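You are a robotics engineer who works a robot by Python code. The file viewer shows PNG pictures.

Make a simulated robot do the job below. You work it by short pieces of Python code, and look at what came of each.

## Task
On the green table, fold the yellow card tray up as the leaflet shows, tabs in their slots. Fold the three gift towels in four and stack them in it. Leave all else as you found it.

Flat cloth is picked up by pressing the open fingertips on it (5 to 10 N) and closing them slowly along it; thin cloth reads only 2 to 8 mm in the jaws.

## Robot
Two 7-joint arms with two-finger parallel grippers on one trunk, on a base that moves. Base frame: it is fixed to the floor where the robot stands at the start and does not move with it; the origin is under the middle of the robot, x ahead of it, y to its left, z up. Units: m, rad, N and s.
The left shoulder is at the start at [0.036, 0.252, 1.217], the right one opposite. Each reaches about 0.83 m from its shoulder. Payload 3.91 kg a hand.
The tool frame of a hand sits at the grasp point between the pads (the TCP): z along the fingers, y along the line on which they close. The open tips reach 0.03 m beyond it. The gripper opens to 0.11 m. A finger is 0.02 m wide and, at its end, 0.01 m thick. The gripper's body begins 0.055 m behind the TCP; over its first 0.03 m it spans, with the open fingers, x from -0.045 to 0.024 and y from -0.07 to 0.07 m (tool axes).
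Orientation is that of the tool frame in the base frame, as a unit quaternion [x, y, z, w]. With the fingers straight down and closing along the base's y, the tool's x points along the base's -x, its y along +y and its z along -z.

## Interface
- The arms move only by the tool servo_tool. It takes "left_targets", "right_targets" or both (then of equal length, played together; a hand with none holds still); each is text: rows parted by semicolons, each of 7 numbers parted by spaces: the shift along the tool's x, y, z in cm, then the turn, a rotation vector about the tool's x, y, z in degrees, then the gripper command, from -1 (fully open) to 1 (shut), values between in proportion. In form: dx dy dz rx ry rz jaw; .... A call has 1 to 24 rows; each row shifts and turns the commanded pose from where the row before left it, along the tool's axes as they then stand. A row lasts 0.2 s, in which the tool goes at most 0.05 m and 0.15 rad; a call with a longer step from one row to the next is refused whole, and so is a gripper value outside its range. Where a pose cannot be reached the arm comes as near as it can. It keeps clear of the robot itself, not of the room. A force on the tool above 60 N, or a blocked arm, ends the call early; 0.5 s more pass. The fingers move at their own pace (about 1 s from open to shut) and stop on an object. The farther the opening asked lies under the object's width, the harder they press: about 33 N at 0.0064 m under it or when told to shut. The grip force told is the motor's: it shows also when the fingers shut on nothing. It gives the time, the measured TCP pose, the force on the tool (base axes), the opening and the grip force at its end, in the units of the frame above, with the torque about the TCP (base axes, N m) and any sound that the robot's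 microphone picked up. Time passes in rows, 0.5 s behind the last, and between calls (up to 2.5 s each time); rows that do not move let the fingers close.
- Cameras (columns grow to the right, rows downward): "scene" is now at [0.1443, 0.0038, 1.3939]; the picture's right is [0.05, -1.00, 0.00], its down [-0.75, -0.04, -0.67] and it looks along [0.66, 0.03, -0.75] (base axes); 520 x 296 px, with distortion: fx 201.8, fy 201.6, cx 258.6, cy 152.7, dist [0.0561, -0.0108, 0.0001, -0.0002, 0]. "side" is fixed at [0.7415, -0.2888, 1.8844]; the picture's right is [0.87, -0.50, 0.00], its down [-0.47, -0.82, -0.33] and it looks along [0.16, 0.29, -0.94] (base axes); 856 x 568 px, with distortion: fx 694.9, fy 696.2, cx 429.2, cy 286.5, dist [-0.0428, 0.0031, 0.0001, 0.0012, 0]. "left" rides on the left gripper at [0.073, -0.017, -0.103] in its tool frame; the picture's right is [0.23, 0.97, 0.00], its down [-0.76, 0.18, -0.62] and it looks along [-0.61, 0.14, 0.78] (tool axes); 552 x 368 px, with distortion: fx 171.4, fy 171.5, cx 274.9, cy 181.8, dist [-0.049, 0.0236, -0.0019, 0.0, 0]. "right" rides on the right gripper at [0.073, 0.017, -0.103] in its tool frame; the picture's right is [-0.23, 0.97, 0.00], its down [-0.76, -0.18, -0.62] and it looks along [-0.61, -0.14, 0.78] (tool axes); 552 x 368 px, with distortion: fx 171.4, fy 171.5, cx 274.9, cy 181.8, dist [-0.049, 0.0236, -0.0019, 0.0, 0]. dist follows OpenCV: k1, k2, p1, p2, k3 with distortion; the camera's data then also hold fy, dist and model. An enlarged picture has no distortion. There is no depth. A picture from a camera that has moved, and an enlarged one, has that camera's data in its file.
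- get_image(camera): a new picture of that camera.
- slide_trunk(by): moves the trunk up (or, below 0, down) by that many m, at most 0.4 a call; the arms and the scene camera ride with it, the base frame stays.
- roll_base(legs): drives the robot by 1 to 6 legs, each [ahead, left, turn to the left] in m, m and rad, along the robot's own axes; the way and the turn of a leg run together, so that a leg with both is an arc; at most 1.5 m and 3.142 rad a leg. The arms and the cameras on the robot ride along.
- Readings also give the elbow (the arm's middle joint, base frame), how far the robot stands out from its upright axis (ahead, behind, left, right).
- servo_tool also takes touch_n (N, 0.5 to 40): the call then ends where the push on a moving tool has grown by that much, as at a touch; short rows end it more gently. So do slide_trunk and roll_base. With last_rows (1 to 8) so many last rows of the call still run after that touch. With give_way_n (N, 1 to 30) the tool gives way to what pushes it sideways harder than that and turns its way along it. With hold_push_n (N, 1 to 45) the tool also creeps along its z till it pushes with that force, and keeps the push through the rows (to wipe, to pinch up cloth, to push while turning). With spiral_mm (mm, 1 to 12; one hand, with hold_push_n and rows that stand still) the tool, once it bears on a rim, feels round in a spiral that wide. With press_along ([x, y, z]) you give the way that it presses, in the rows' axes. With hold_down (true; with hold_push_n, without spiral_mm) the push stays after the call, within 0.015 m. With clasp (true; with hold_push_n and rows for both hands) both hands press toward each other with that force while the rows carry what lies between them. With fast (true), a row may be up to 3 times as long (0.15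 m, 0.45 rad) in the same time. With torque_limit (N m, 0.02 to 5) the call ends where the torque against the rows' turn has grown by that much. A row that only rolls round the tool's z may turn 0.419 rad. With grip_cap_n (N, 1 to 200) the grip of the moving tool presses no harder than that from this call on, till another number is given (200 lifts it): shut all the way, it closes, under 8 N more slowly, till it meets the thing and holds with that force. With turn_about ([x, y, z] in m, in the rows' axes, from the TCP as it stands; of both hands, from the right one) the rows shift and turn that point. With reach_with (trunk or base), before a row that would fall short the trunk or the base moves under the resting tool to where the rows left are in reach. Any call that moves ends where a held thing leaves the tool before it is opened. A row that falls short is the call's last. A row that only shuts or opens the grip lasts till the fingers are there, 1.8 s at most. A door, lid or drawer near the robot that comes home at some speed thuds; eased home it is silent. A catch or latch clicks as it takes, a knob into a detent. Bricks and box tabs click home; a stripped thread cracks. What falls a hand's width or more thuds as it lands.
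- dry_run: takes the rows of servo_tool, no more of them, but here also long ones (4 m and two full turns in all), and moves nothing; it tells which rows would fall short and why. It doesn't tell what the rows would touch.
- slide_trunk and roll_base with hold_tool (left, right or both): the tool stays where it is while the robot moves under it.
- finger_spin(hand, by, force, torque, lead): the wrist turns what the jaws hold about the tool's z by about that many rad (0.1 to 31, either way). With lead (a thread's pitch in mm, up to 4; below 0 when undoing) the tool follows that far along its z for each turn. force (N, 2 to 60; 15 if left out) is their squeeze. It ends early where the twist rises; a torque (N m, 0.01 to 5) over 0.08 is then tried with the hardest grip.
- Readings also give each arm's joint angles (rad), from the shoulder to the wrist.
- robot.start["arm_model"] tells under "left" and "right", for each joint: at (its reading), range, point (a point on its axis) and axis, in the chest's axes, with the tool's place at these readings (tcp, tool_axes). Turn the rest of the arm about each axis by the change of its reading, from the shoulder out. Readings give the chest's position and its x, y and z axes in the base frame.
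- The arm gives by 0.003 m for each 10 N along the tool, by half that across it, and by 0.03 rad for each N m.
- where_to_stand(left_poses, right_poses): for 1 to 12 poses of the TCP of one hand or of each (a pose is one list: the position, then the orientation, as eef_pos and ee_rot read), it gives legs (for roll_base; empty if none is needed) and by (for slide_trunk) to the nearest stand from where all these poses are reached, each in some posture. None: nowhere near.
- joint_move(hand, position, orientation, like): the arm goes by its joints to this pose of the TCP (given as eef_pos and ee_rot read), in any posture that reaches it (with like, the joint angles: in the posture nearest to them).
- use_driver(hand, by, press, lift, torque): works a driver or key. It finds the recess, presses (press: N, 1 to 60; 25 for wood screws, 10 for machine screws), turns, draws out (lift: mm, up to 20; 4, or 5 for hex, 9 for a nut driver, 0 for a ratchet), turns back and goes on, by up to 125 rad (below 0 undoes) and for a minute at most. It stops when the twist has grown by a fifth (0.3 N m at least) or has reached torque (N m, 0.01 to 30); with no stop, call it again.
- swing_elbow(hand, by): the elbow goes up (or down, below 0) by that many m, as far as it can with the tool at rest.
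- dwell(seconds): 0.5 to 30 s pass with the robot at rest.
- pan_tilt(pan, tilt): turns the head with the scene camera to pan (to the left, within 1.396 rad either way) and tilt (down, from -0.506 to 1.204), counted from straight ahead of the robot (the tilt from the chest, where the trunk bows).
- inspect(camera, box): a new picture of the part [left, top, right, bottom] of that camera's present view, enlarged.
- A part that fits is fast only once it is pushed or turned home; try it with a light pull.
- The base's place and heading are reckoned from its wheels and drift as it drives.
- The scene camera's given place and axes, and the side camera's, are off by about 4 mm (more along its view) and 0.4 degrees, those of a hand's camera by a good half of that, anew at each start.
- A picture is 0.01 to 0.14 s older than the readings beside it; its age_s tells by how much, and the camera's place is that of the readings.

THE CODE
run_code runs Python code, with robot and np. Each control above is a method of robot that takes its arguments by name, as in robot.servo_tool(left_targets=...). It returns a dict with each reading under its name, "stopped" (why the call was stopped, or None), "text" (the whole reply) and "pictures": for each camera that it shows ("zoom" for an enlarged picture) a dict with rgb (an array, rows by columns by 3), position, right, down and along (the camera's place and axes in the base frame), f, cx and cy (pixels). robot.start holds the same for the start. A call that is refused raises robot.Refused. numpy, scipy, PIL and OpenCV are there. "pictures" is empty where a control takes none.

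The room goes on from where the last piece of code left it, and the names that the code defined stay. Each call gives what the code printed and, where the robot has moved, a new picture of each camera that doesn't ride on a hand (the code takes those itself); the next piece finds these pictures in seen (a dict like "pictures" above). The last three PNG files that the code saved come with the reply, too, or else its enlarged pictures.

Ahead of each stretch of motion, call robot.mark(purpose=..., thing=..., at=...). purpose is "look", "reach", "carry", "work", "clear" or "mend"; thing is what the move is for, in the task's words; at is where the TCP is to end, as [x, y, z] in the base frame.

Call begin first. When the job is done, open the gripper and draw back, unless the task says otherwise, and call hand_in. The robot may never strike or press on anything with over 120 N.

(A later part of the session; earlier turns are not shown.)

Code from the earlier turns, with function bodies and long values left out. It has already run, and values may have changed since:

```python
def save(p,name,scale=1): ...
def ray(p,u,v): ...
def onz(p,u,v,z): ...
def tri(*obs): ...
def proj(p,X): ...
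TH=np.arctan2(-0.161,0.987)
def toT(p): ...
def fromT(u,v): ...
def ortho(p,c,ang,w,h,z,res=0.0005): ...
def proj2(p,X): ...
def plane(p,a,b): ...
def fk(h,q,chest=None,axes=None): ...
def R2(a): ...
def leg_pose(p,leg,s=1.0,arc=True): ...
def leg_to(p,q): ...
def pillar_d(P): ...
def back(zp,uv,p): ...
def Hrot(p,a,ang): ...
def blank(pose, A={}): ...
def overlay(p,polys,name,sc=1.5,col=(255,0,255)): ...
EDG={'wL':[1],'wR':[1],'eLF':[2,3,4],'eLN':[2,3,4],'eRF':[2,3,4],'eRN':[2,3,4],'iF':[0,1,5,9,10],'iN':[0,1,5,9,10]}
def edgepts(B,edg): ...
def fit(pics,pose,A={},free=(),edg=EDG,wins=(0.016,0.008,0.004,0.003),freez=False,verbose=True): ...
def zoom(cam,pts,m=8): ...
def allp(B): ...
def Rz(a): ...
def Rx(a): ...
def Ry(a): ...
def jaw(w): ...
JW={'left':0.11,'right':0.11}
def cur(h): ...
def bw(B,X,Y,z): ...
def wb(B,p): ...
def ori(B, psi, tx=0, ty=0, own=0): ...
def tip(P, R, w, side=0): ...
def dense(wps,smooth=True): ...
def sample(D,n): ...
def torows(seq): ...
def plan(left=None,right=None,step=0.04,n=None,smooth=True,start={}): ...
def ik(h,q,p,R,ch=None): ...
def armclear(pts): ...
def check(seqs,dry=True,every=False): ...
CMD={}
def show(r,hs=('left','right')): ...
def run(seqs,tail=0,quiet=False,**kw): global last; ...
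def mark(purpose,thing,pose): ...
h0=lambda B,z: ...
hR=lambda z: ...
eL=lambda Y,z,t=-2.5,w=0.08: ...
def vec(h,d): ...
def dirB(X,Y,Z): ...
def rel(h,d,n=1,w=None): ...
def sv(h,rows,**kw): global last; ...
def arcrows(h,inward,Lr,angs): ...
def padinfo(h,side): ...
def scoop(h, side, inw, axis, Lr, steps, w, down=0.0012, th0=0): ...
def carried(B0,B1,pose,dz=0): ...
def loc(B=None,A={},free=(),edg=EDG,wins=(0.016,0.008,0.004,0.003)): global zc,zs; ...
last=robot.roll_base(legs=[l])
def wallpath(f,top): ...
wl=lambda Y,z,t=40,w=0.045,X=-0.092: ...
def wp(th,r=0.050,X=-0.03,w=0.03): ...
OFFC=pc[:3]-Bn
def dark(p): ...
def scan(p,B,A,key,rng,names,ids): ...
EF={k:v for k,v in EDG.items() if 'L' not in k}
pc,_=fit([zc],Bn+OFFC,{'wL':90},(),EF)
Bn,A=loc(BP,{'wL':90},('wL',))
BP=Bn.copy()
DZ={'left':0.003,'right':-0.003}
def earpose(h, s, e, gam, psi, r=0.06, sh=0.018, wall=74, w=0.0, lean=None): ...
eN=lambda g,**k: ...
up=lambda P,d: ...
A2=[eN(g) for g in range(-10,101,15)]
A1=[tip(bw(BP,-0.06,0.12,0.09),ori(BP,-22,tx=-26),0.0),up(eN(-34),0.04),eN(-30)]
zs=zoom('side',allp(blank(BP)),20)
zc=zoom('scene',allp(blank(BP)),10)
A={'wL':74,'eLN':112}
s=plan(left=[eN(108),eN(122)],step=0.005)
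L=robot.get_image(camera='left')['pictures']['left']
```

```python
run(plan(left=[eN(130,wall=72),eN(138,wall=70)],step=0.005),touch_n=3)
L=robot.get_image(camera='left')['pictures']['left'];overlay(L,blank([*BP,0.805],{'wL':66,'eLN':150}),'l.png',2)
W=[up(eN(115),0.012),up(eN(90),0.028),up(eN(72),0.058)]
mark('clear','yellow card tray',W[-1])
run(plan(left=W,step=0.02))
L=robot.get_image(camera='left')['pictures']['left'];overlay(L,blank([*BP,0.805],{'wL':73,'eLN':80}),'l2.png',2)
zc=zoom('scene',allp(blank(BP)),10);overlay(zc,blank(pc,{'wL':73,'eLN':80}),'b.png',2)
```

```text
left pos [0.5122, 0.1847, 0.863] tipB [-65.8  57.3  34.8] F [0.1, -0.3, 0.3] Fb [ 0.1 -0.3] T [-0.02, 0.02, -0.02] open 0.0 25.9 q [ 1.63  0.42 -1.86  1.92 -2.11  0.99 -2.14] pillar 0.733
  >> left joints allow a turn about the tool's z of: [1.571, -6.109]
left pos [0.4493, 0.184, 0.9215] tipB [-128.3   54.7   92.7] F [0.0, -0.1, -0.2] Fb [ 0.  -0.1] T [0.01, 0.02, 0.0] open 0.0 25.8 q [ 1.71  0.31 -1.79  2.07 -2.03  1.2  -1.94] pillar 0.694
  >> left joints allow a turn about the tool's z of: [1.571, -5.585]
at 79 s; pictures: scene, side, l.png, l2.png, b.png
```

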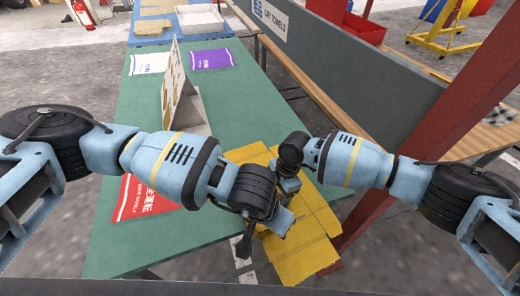

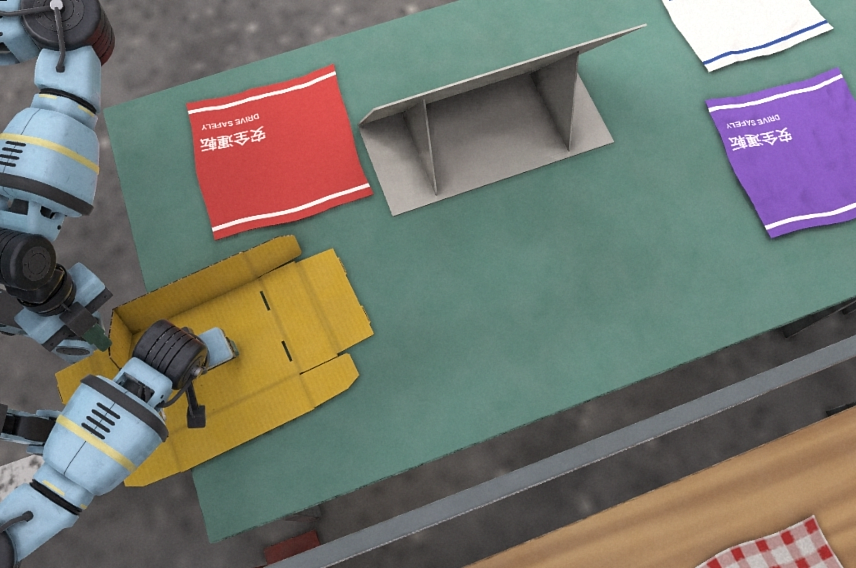

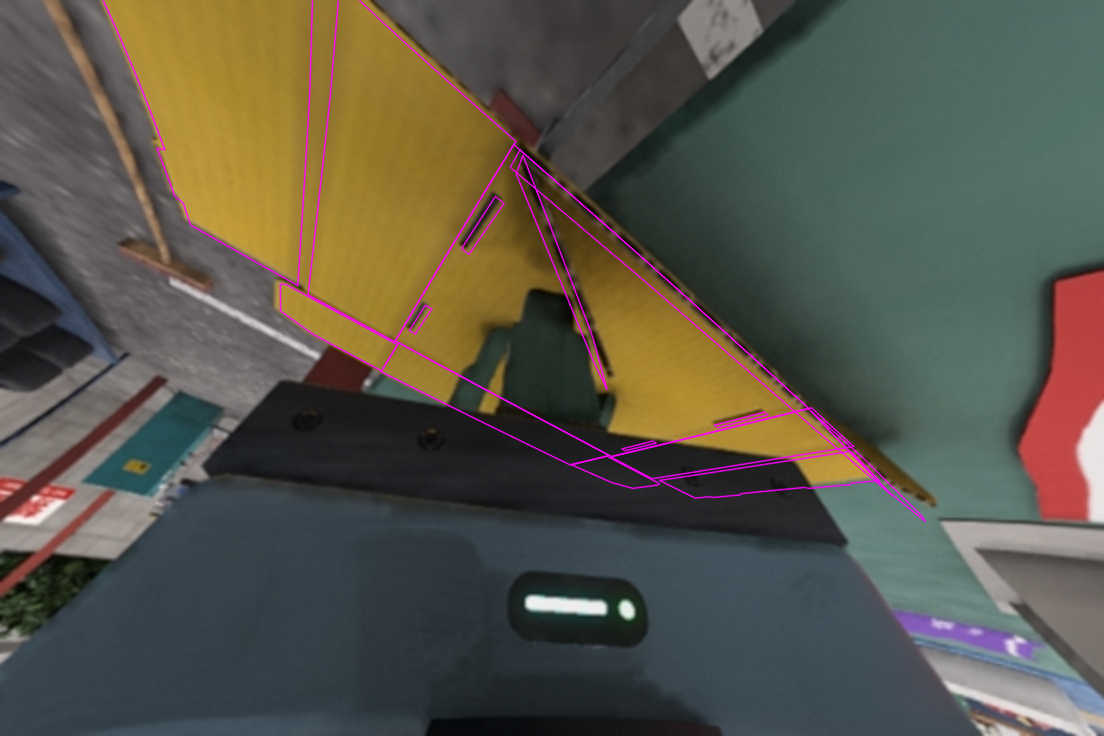

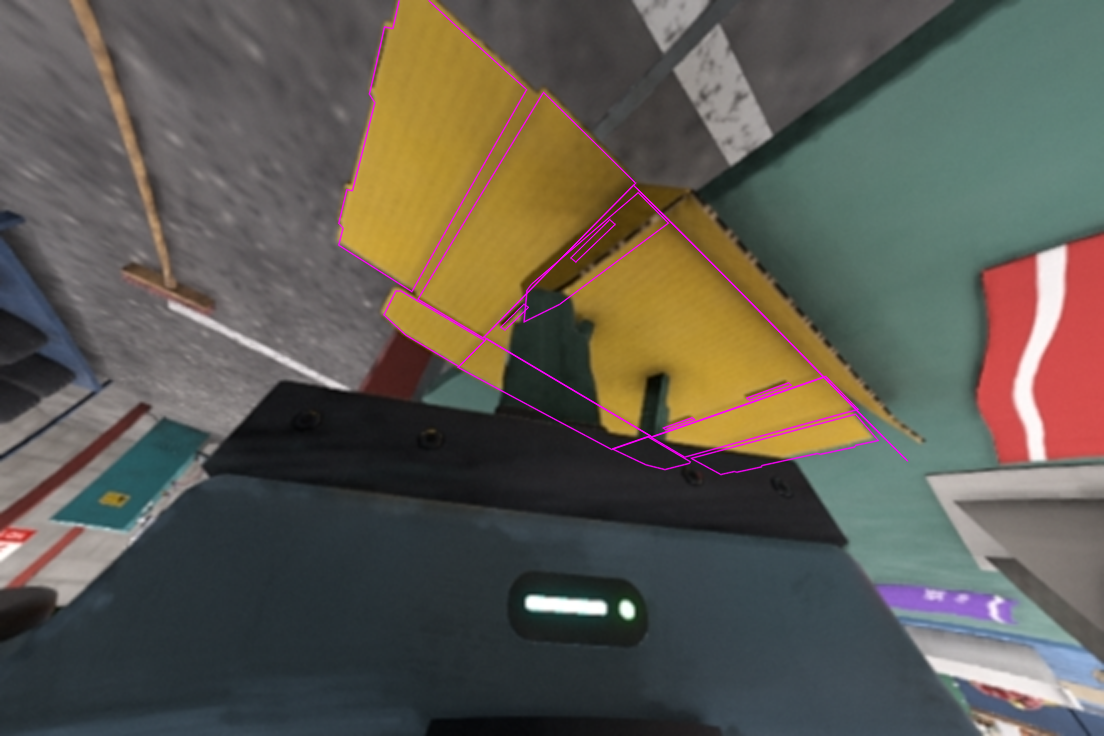

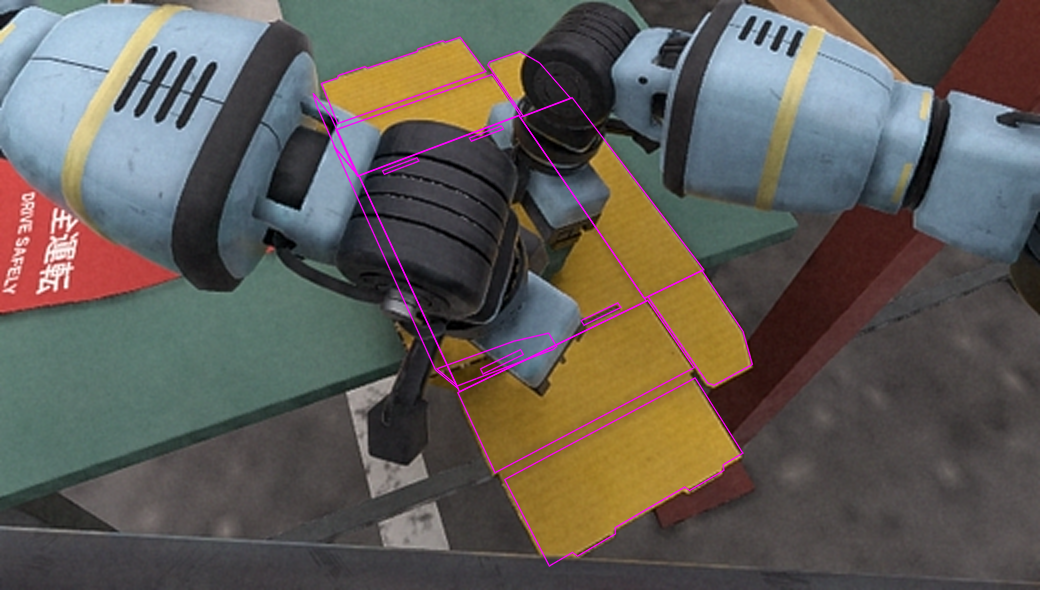

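```python
def gl(B,dz,w,lean=8,X=0.0,sh=0.025):
    a=np.radians(90-lean);return tip(bw(B,X,0.0895+(sh+dz)*np.cos(a),0.001+(sh+dz)*np.sin(a)+DZ['left']),ori(B,0,tx=-lean),w)
W=[tip(bw(BP,-0.075,0.095,0.095),ori(BP,-35,tx=-14),0.05),tip(bw(BP,-0.015,0.112,0.075),ori(BP,-5,tx=-9),0.06),gl(BP,0.02,0.06),gl(BP,0,0.055)]
W[2]=(W[2][0]+dirB(0,0.008,0),W[2][1],W[2][2])
s=plan(left=W,step=0.035);check(s)
mark('reach','yellow card tray',W[-1])
run(s)
JW['left']=0.0;sv('left',rel('left',[0,0,0],2),grip_cap_n=12)
Bn,A=loc(BP,{'wL':82,'eLN':78},(),EF);overlay(zs,blank(Bn,A),'a.png',1.3);overlay(zc,blank(pc,A),'b.png',2)
```

```text
left rows 12 ikerr 0.0000 pillar 0.434 q [ 1.56  0.46 -1.71  1.74 -1.92  1.22 -1.32] elbow [0.08 0.7 ] 1.12 ext 0.458
every row is in reach
left pos [0.5807, 0.2102, 0.8578] tipB [ 0.9 93.  28.1] F [0.3, -0.1, 0.1] Fb [ 0.3 -0.1] T [0.02, 0.06, -0.01] open 0.0552 0.0 q [ 1.57  0.46 -1.71  1.73 -1.91  1.22 -1.33] pillar 0.748
  >> left joints allow a turn about the tool's z of: [1.745, -5.061]
left pos [0.5804, 0.2106, 0.8581] tipB [ 0.7 93.4 28.4] F [-0.3, 1.3, 1.4] Fb [-0.4  1.3] T [0.02, 0.03, -0.03] open 0.0025 13.3 q [ 1.57  0.46 -1.71  1.74 -1.92  1.22 -1.32] pillar 0.748
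  >> left_mean force: [0.11, 0.46, 0.15]
  >> right_mean force: [0.22, -3.77, 20.24]
  >> left joints allow a turn about the tool's z of: [1.745, -5.061]
n 46 mad mm 0.12 [ 0.5739  0.1138 -0.0615  0.8015] deg -3.52 {}
 table [0.0773 0.2743] 5.7
at 86 s; pictures: scene, side, a.png, b.png
```

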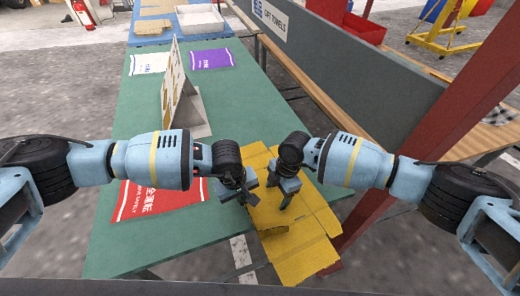

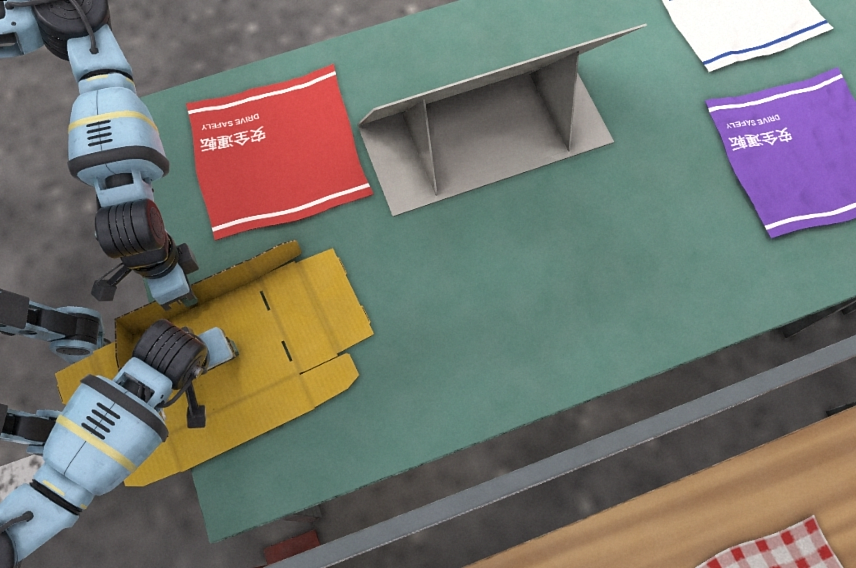

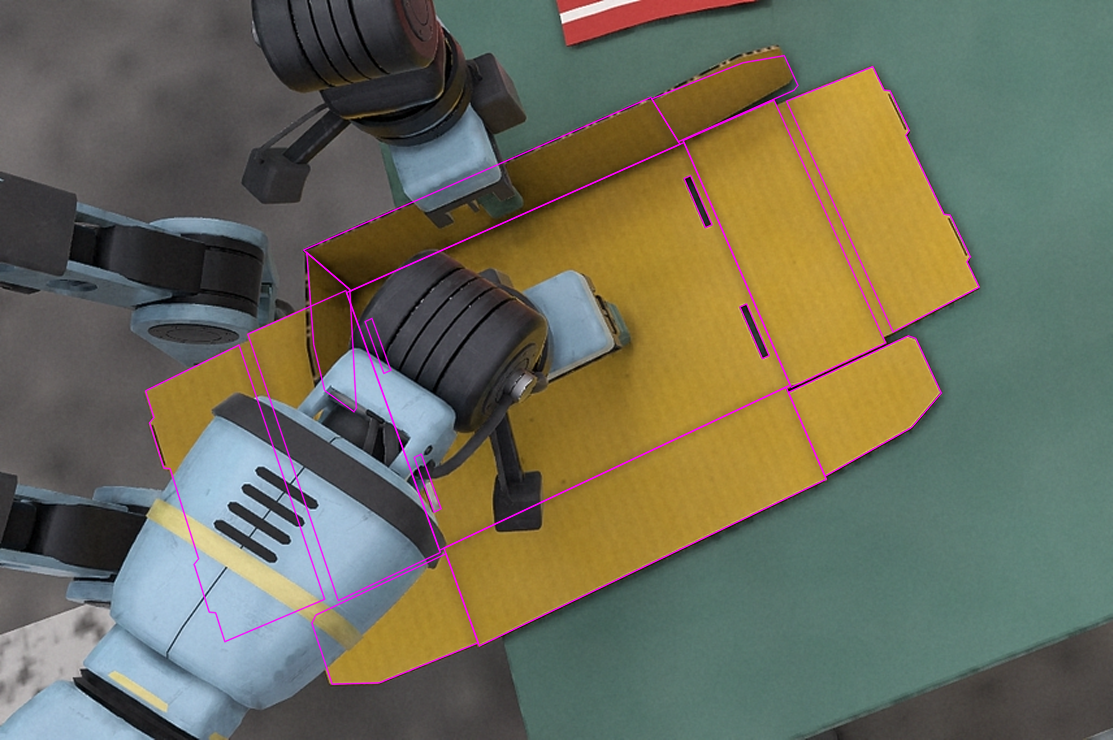

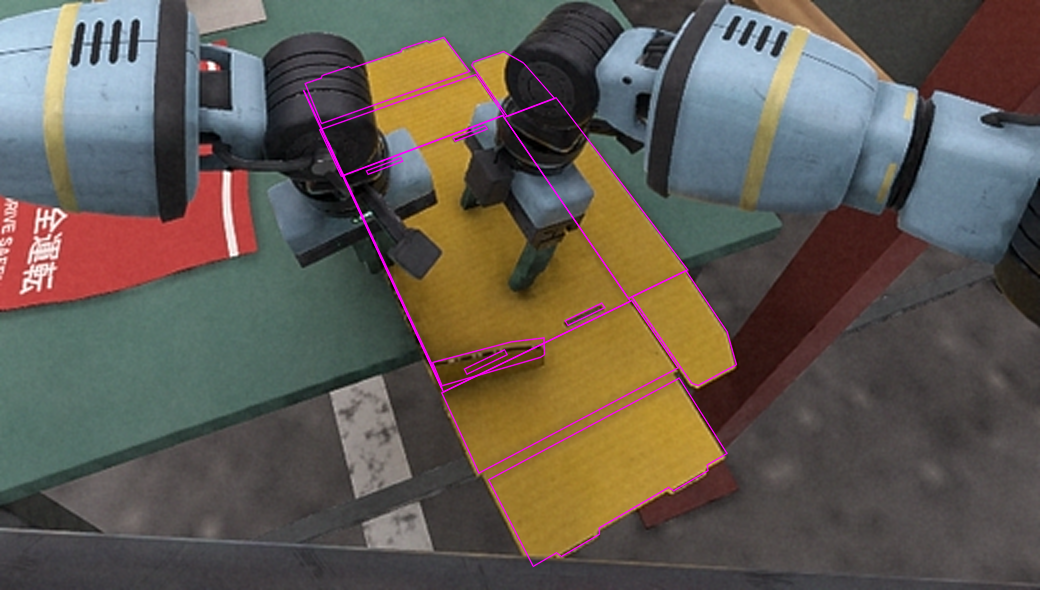

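```python
B0=Bn.copy();BT=np.array([*fromT(0.066,0.345),TH+np.radians(-5)])
wr=lambda Y,z,t=36,w=0.045,X=-0.088,B=None:tip(bw(BT if B is None else B,X,-Y,z+DZ['right']),ori(BT if B is None else B,0,tx=t),w,-1)
c=cur('right');cl=cur('left')
Rw=[(c[0]+dirB(-0.003,-0.005,0.025),c[1],0.08),tip(bw(B0,-0.06,-0.05,0.05),ori(B0,40,tx=22),0.06),wr(0.172,0.035)]
s=plan(right=Rw,step=0.038);n=len(s['right'])-1
sl=plan(left=[carried(B0,B0+(BT-B0)*t,cl) for t in(0.33,0.66,1)],n=n-3)['left']
s['left']=[sl[0]]*3+sl;check(s)
```

```text
right rows 17 ikerr 0.0000 pillar 0.096 q [ 1.23  0.82 -1.31  1.76  1.68 -1.11  0.45] elbow [-0.32 -0.06] 1.08 ext 0.454
left rows 17 ikerr 0.0000 pillar 0.450 q [ 1.58  0.67 -1.75  1.88 -1.9   1.18 -1.57] elbow [0.07 0.76] 1.13 ext 0.426
every row is in reach
at 86 s; pictures: scene, side
```

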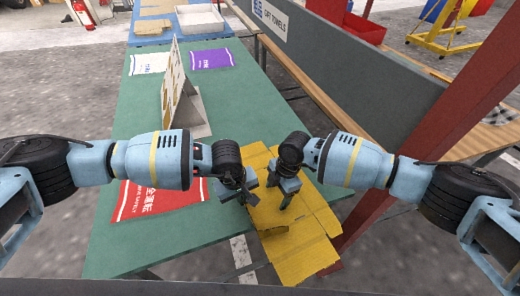

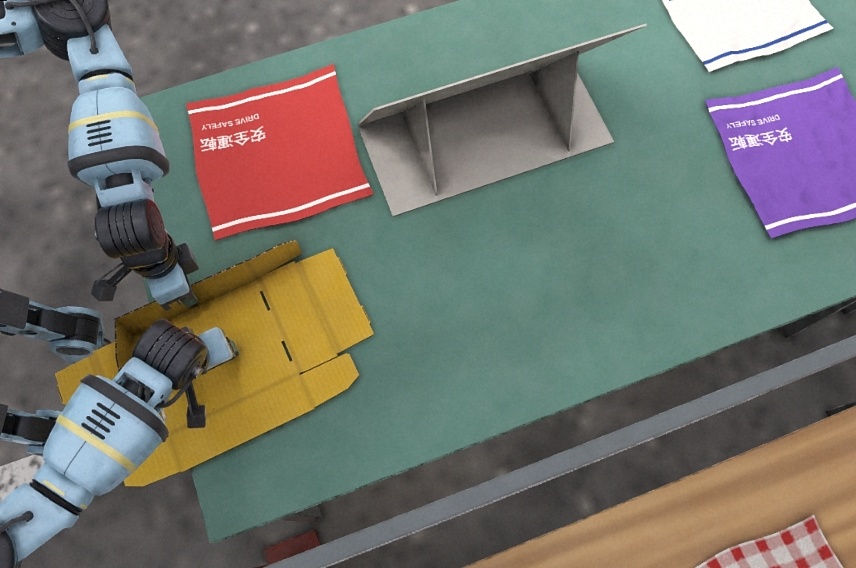

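```python
mark('carry','yellow card tray',s['left'][-1])
run(s)
Bn,A=loc(BT,{'wL':82,'eLN':72},(),EF);BP=Bn.copy();pc,_=fit([zc],Bn+OFFC,A,(),EF)
overlay(zs,blank(Bn,A),'a.png',1.3);overlay(zc,blank(pc,A),'b.png',2)
Rr=robot.get_image(camera='right')['pictures']['right'];overlay(Rr,blank([*BP,0.7985],A),'r.png',2)
```

```text
right pos [0.4453, 0.042, 0.8595] tipB [-120.8  -61.4   35.3] F [-0.1, -0.2, 0.3] Fb [-0.1 -0.2] T [-0.02, -0.01, 0.0] open 0.0439 0.2 q [ 1.2   0.82 -1.3   1.74  1.67 -1.11  0.43] pillar 0.250
left pos [0.5986, 0.279, 0.8579] tipB [ 13.9 162.7  28.2] F [0.4, -1.1, 2.8] Fb [ 0.5 -1.1] T [-0.09, 0.13, 0.02] open 0.0025 13.5 q [ 1.57  0.67 -1.74  1.88 -1.9   1.18 -1.57] pillar 0.816
  >> left joints allow a turn about the tool's z of: [1.396, -5.236]
  >> right joints allow a turn about the tool's z of: [2.618, -3.316]
n 43 mad mm 0.09 [ 0.5749  0.1837 -0.2346  0.8015] deg -13.44 {}
 table [0.0669 0.3435] -4.2
n 43 mad mm 0.10 [ 0.577   0.1849 -0.2269  0.8015] deg -13.00 {}
at 90 s; pictures: scene, side, a.png, b.png, r.png
```

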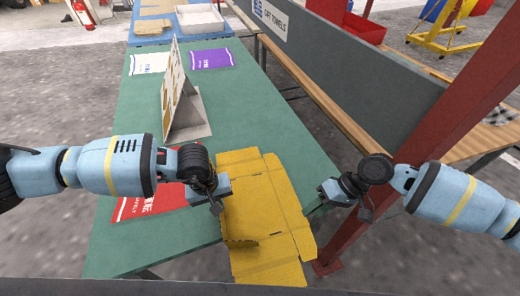

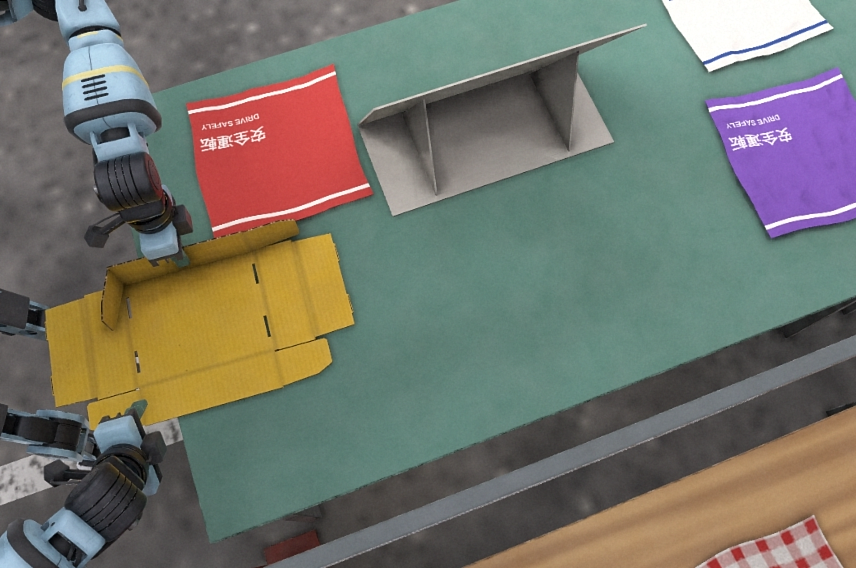

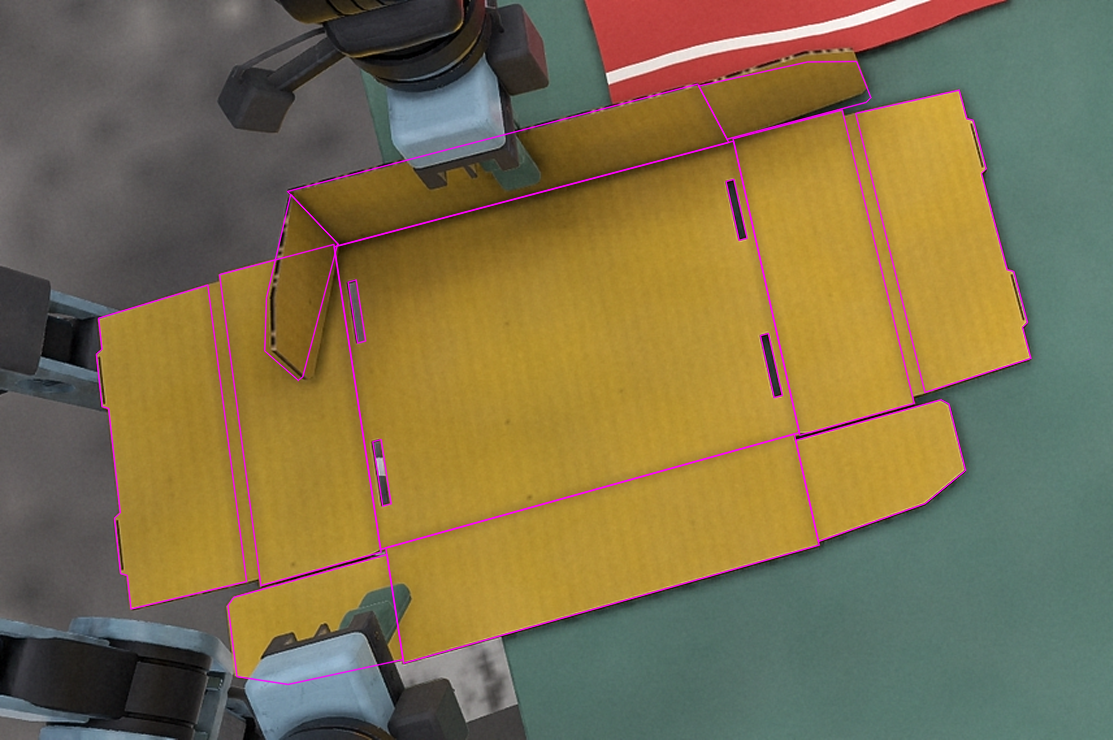

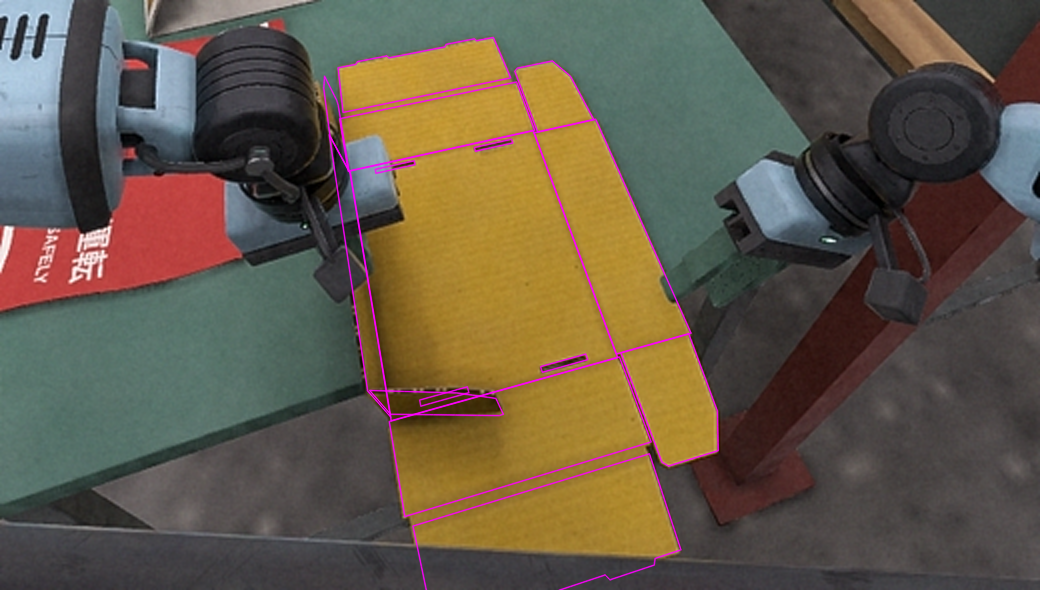

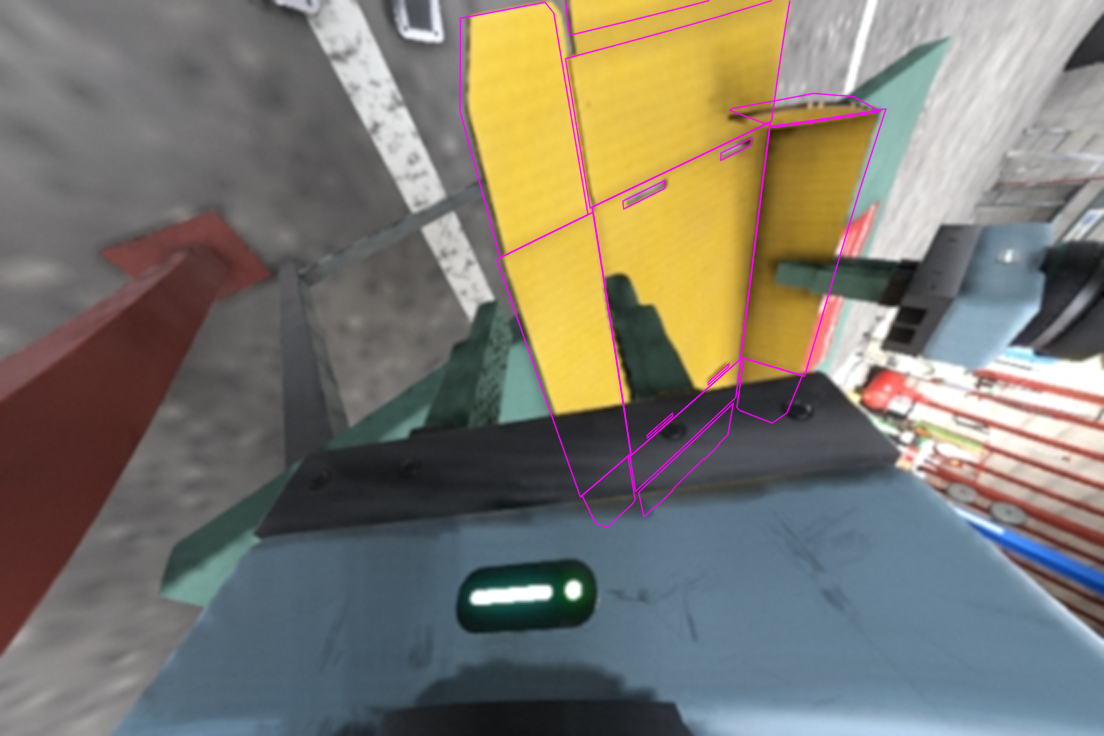

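```python
BT=BP.copy()
hL=lambda z,X=0.015,Y=0.006,psi=-72,own=14:tip(bw(BP,X,Y,z),ori(BP,psi,own=own),0.08)
cl=cur('left');c1=(cl[0],cl[1],0.045)
Lw=[up(c1,0.05),tip(bw(BP,0.005,0.06,0.088),ori(BP,-35,tx=-10),0.07),hL(0.05),hL(0.016)]
s=plan(left=Lw,right=[wr(0.172,0.005),wr(0.166,-0.012)],step=0.036,start={'left':c1});check(s)
```

```text
left rows 15 ikerr 0.0002 pillar 0.453 q [ 1.62  0.45 -1.82  1.71 -1.96  1.03 -2.71] elbow [0.08 0.69] 1.13 ext 0.465
right rows 15 ikerr 0.0000 pillar 0.095 q [ 1.16  0.76 -1.32  1.65  1.65 -1.07  0.36] elbow [-0.31 -0.05] 1.05 ext 0.479
every row is in reach
at 90 s; pictures: scene, side
```

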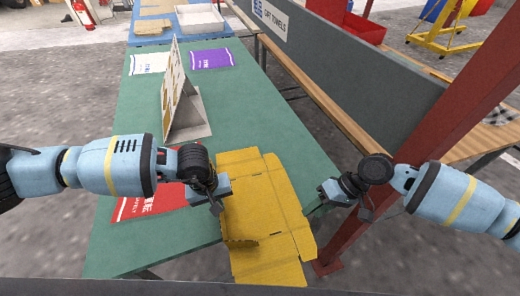

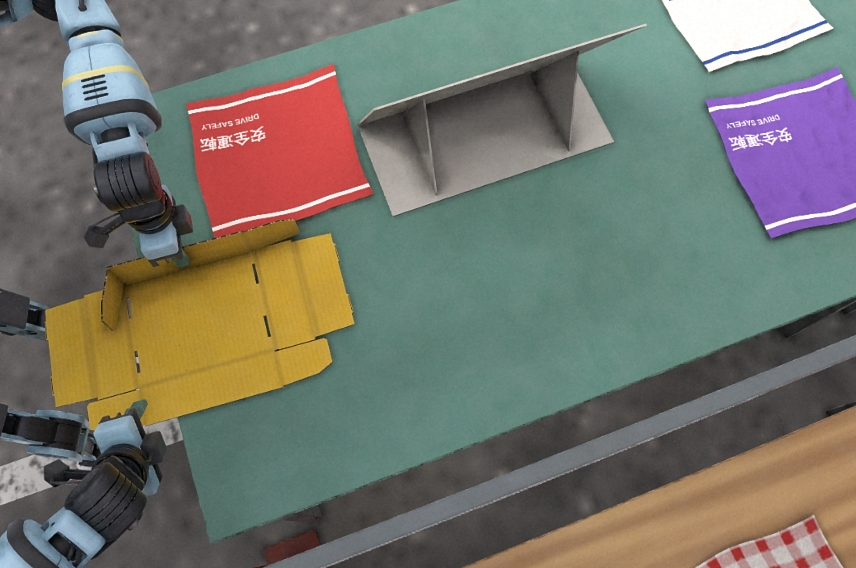

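```python
s['left']=[cl,c1]+s['left'];s['right']=[s['right'][0]]*2+s['right']
mark('reach','yellow card tray',hL(0.005))
run(s,grip_cap_n=200)
mark('work','yellow card tray',hL(0.005))
sv('left',rel('left',[0,0,-0.004],1)+rel('left',[0,0,0],5),hold_push_n=24,press_along=vec('left',[0,0,-1]),hold_down=True)
Bn,A=loc(BP,{'wL':72,'eLN':72},(),EF);BP=Bn.copy();BT=BP.copy()
Rr=robot.get_image(camera='right')['pictures']['right'];overlay(Rr,blank([*BP,0.7985],A),'r.png',2)
overlay(zs,blank(Bn,A),'a.png',1.3);padinfo('right',-1)
```

```text
left pos [0.5884, 0.1931, 0.8458] tipB [13.2  5.4 16.7] F [0.3, 0.3, -0.1] Fb [0.2 0.4] T [-0.04, 0.05, -0.01] open 0.0797 0.0 q [ 1.63  0.44 -1.83  1.72 -1.96  1.03 -2.71] pillar 0.742
right pos [0.4511, 0.0431, 0.8224] tipB [ -87.8 -147.8   -1.8] F [0.1, -0.2, 0.2] Fb [ 0.1 -0.2] T [-0.01, 0.02, 0.0] open 0.0439 0.0 q [ 1.16  0.76 -1.31  1.65  1.66 -1.08  0.35] pillar 0.243
  >> left joints allow a turn about the tool's z of: [0.349, -6.283]
  >> right joints allow a turn about the tool's z of: [2.618, -3.316]
left pos [0.5891, 0.1929, 0.8348] tipB [13.9  5.2  5.7] F [-1.1, 4.3, 24.3] Fb [-2.1  3.9] T [0.17, 0.16, -0.02] open 0.0796 0.1 q [ 1.61  0.44 -1.84  1.69 -1.97  1.01 -2.72] pillar 0.740
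  >> left_mean force: [-0.72, 3.45, 18.51]
  >> right_mean force: [0.09, -0.38, 0.28]
  >> left joints allow a turn about the tool's z of: [0.349, -6.283]
n 43 mad mm 0.12 [ 0.5749  0.1843 -0.2365  0.8015] deg -13.55 {}
 table [0.0669 0.344 ] -4.3
pad [ -88.8 -165.8  -15.2] finger dir deg X,Y [-0.24 36.34]
at 97 s; pictures: scene, side, r.png, a.png
```

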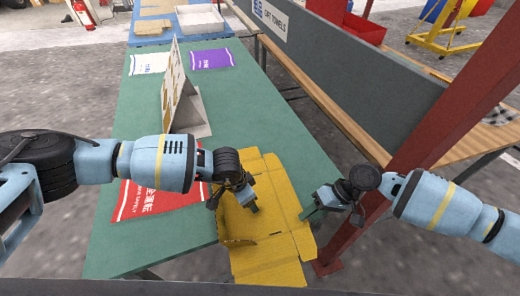

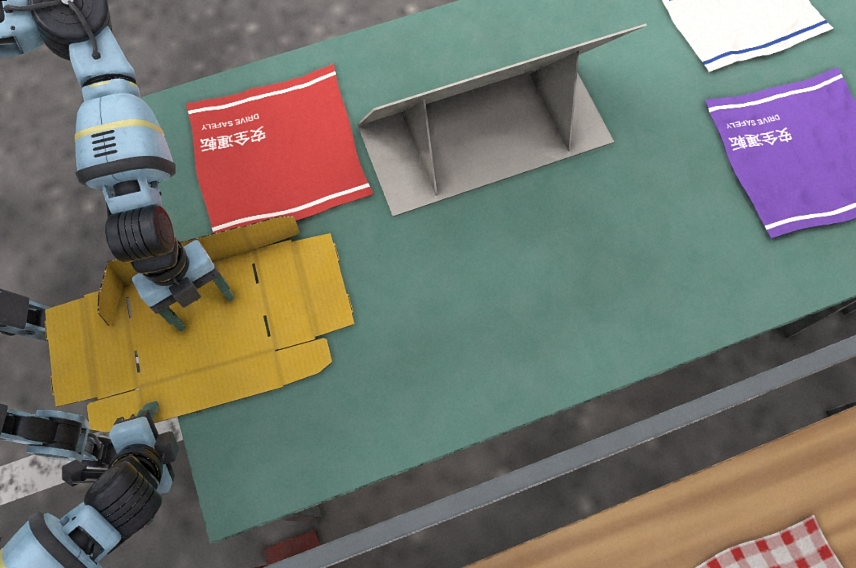

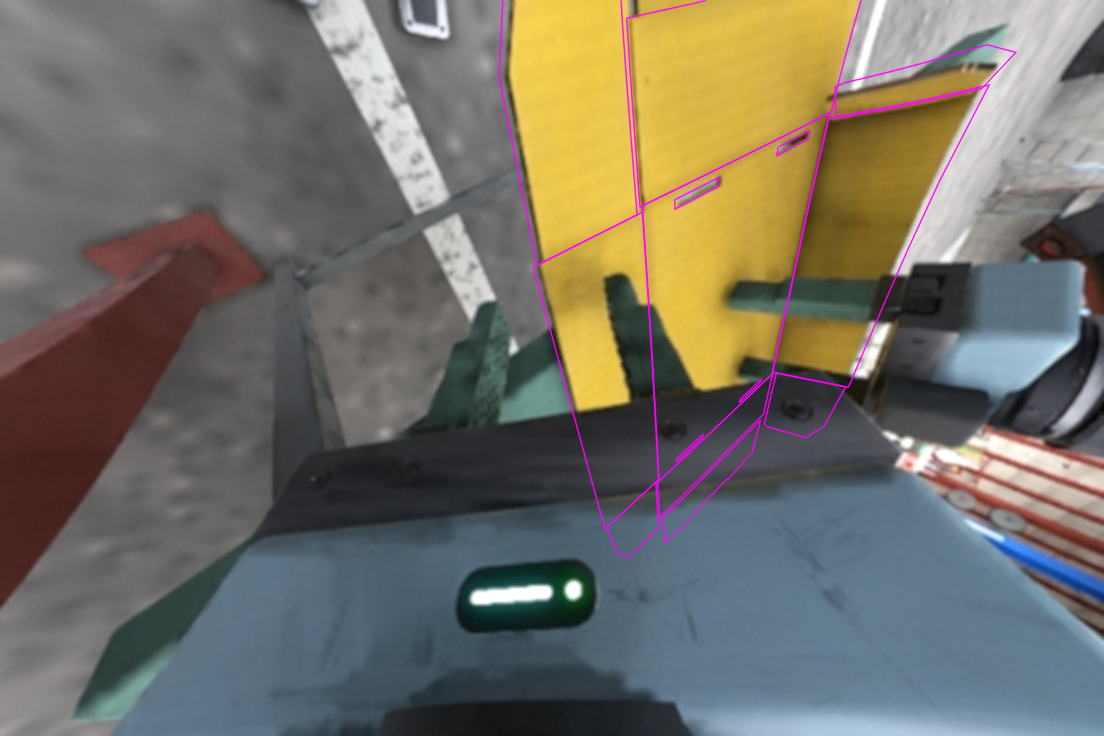

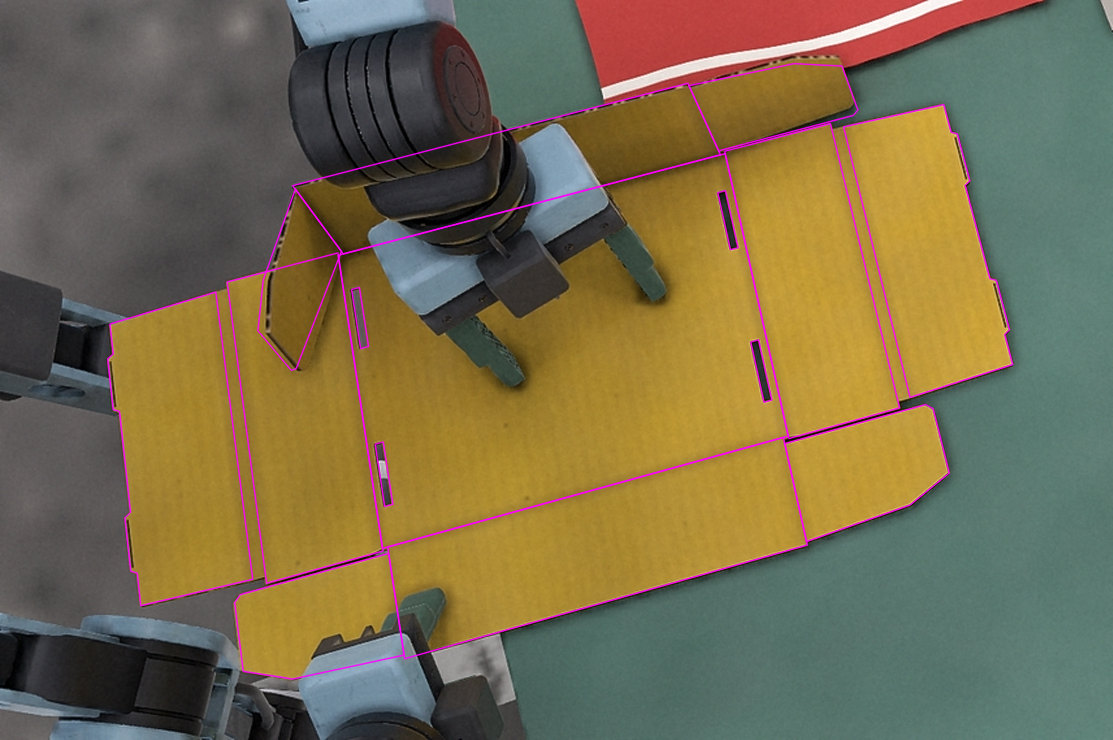

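```python
def wq(th,r=0.049,X=-0.02,w=0.03): a=np.radians(th);return wr(0.0888+r*np.cos(a)+0.001,0.002+r*np.sin(a),36,w,X)
W=[wr(0.140,-0.012)]+[wr(0.0888+0.0632*np.cos(np.radians(t))-0.012,0.001+0.0632*np.sin(np.radians(t))-0.015) for t in(15,30,45)]
W+=[wq(58,0.047,-0.072,0.04),wq(72,0.047,-0.05,0.035),wq(86,0.048,-0.03),wq(100),wq(113),wq(126)]
s=plan(right=W,step=0.0095);check(s)
mark('work','yellow card tray',wq(138))
run(s);padinfo('right',-1);print(last['left_wrist_force'])
run(plan(right=[wq(142,0.048)],step=0.004,start={'right':CMD['right']}),touch_n=4);padinfo('right',-1)
EE={k:v for k,v in EDG.items() if k[0]=='i'}
Bn,A=loc(BP,{'wL':72,'eLN':72,'wR':135},(),EE)
overlay(zs,blank(Bn,A),'a.png',1.3);overlay(zc,blank(Bn+OFFC,A),'b.png',2)
```

```text
right rows 19 ikerr 0.0002 pillar 0.106 q [ 1.3   0.48 -1.33  1.53  1.59 -1.13  0.57] elbow [-0.23  0.01] 1.06 ext 0.503
every row is in reach
right pos [0.5407, 0.1227, 0.8735] tipB [-18.6 -50.5  49.1] F [0.3, -3.6, 3.1] Fb [ 1.1 -3.4] T [-0.08, 0.04, 0.01] open 0.0302 0.9 q [ 1.31  0.48 -1.35  1.54  1.59 -1.12  0.58] pillar 0.164
  >> right joints allow a turn about the tool's z of: [2.443, -3.491]
pad [-18.7 -62.8  40.3] finger dir deg X,Y [ 0.39 35.44]
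[1.0, 5.6, 25.3]
right pos [0.5424, 0.131, 0.8667] tipB [-19.  -42.   42.3] F [-0.3, -2.2, 3.1] Fb [ 0.2 -2.2] T [-0.05, 0.07, 0.02] open 0.0301 0.0 q [ 1.3   0.46 -1.35  1.52  1.58 -1.11  0.58] pillar 0.164
  >> right joints allow a turn about the tool's z of: [2.443, -3.491]
  >> stopped in row 4 (right hand): the force on the tool changed by as much as was asked; the commanded pose now lies on the row's line, as far along as the tool got
pad [-18.9 -54.3  33.5] finger dir deg X,Y [ 0.36 35.45]
n 20 mad mm 0.05 [ 0.5754  0.1841 -0.2345  0.8015] deg -13.44 {}
 table [0.0674 0.344 ] -4.2
at 102 s; pictures: scene, side, a.png, b.png
```

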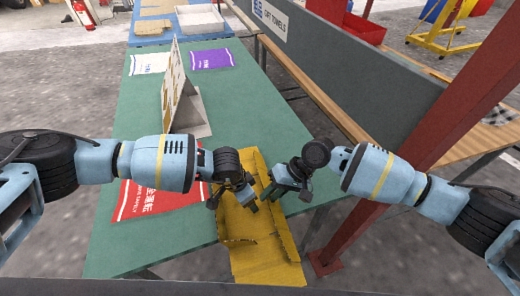

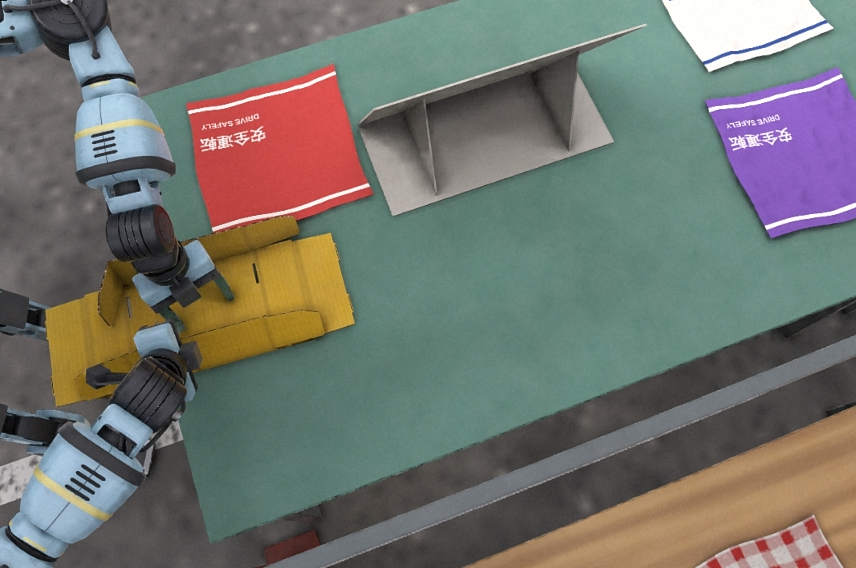

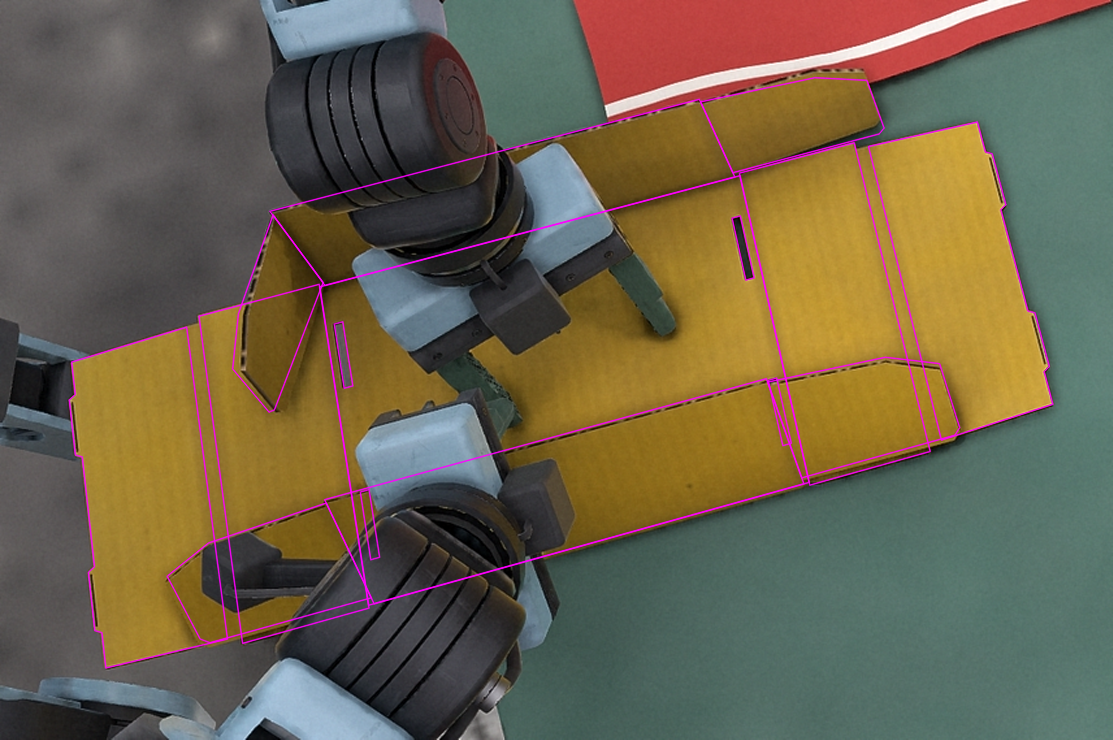

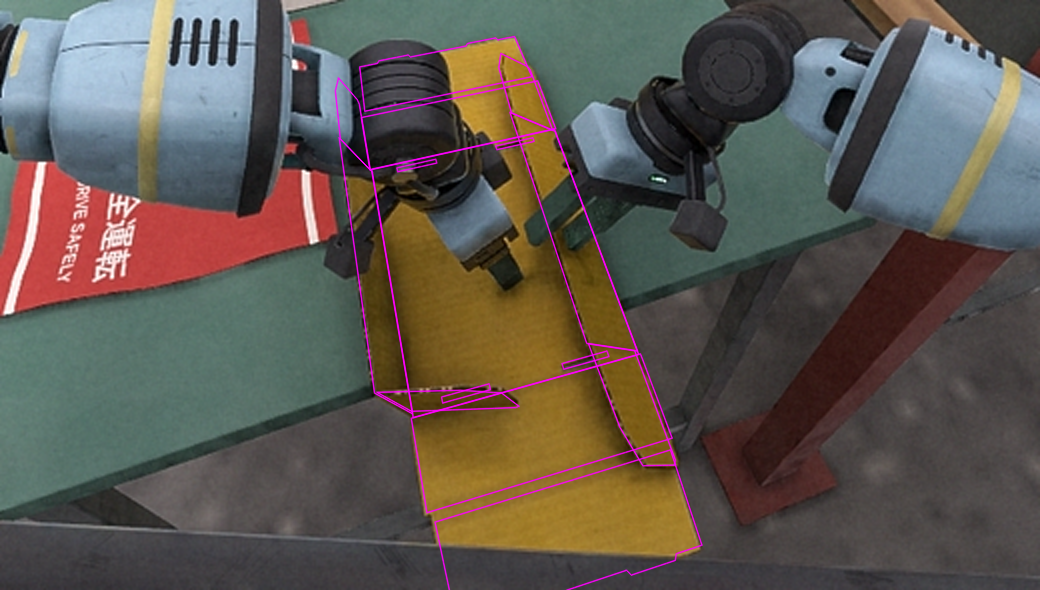

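```python
mark('work','yellow card tray',cur('right'))
for k in range(3):
    last=robot.dwell(seconds=2);print(last['right_wrist_force'],last['right_eef_pos'],[l for l in last['text'].split('\n') if 'mean' in l])
```

```text
[-0.1, -1.3, 3.3] [0.5423, 0.1302, 0.8669] ['left_mean force: [0.99, 5.01, 24.43]', 'right_mean force: [-0.15, -1.49, 3.33]']
[0.1, -1.5, 3.4] [0.5423, 0.1301, 0.8669] ['left_mean force: [1.0, 4.97, 24.4]', 'right_mean force: [-0.01, -1.39, 3.41]']
[-0.3, -1.3, 3.4] [0.5423, 0.1301, 0.8669] ['left_mean force: [0.99, 4.88, 24.4]', 'right_mean force: [-0.04, -1.42, 3.41]']
at 108 s; pictures: scene, side
```

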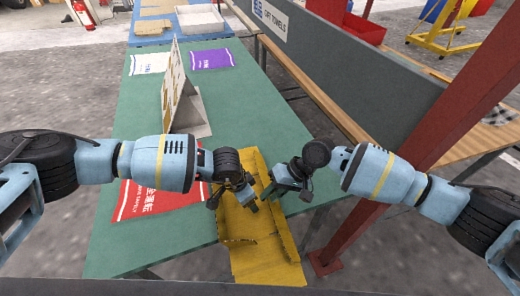

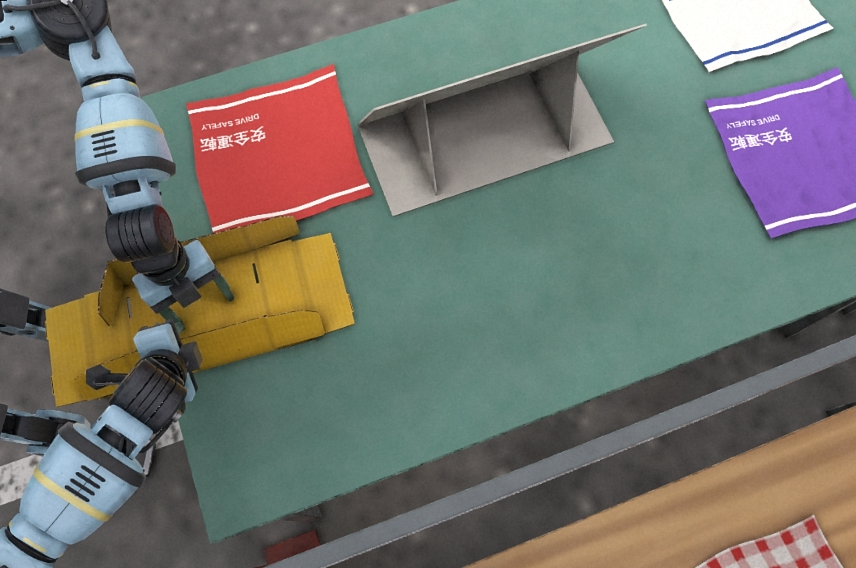

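```python
BP=Bn.copy();BT=BP.copy()
def wallpose(h,s,X,n_in,w,wall=73,sh=0.018,psi=0,B=None):
    # gripper astride long wall s, closing across it; n_in: inner pad's distance inside the wall's plane
    B=BP if B is None else B
    a=np.radians(wall);n=n_in-w/2
    return tip(bw(B,X,s*(0.0888+sh*np.cos(a)-n*np.sin(a)),0.001+sh*np.sin(a)+n*np.cos(a)+DZ[h]),ori(B,psi,tx=-s*(90-wall)),w)
def earp(h,s,e,gam,w=0.068,r=0.06,**k):
    g=np.radians(gam);return wallpose(h,s,e*(0.1097+r*np.cos(g)),r*np.sin(g)-0.006,w,**k)
eR=lambda g,**k:earp('right',-1,-1,g,**k)
A1=[wq(112,0.053,-0.03),wr(0.112,0.060,34,0.03,-0.06),wr(0.150,0.056,28,0.04,-0.115),up(eR(-24,w=0.06),0.022),eR(-20)]
A2=[eR(g) for g in range(-5,101,15)]+[eR(115)]
A3=[wallpose('right',-1,-0.072,0.040,0.055,wall=77),wallpose('right',-1,-0.068,0.026,0.030,wall=83)]
check(plan(right=A1));check(plan(right=A1+A2+A3))
for P in (eR(-20),eR(25)):
    print([ (wb(BP,P[0]+P[1]@[x,y,z])*1000).round(0) for x,y,z in [(0,-0.044,0.03),(-0.045,-0.07,-0.055)]])
```

```text
right rows 6 ikerr 0.0000 pillar 0.116 q [ 1.23  0.86 -1.5   2.04  1.21 -1.16  0.85] elbow [-0.33 -0.06] 1.08 ext 0.387
every row is in reach
right rows 11 ikerr 0.0000 pillar 0.116 q [ 1.38  0.44 -1.52  1.74  1.18 -1.39  0.99] elbow [-0.21  0.01] 1.07 ext 0.458
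every row is in reach
[array([-166., -194.,  -15.]), array([-121., -244.,   58.])]
[array([-164., -150.,   -2.]), array([-119., -200.,   72.])]
at 108 s; pictures: scene, side
```

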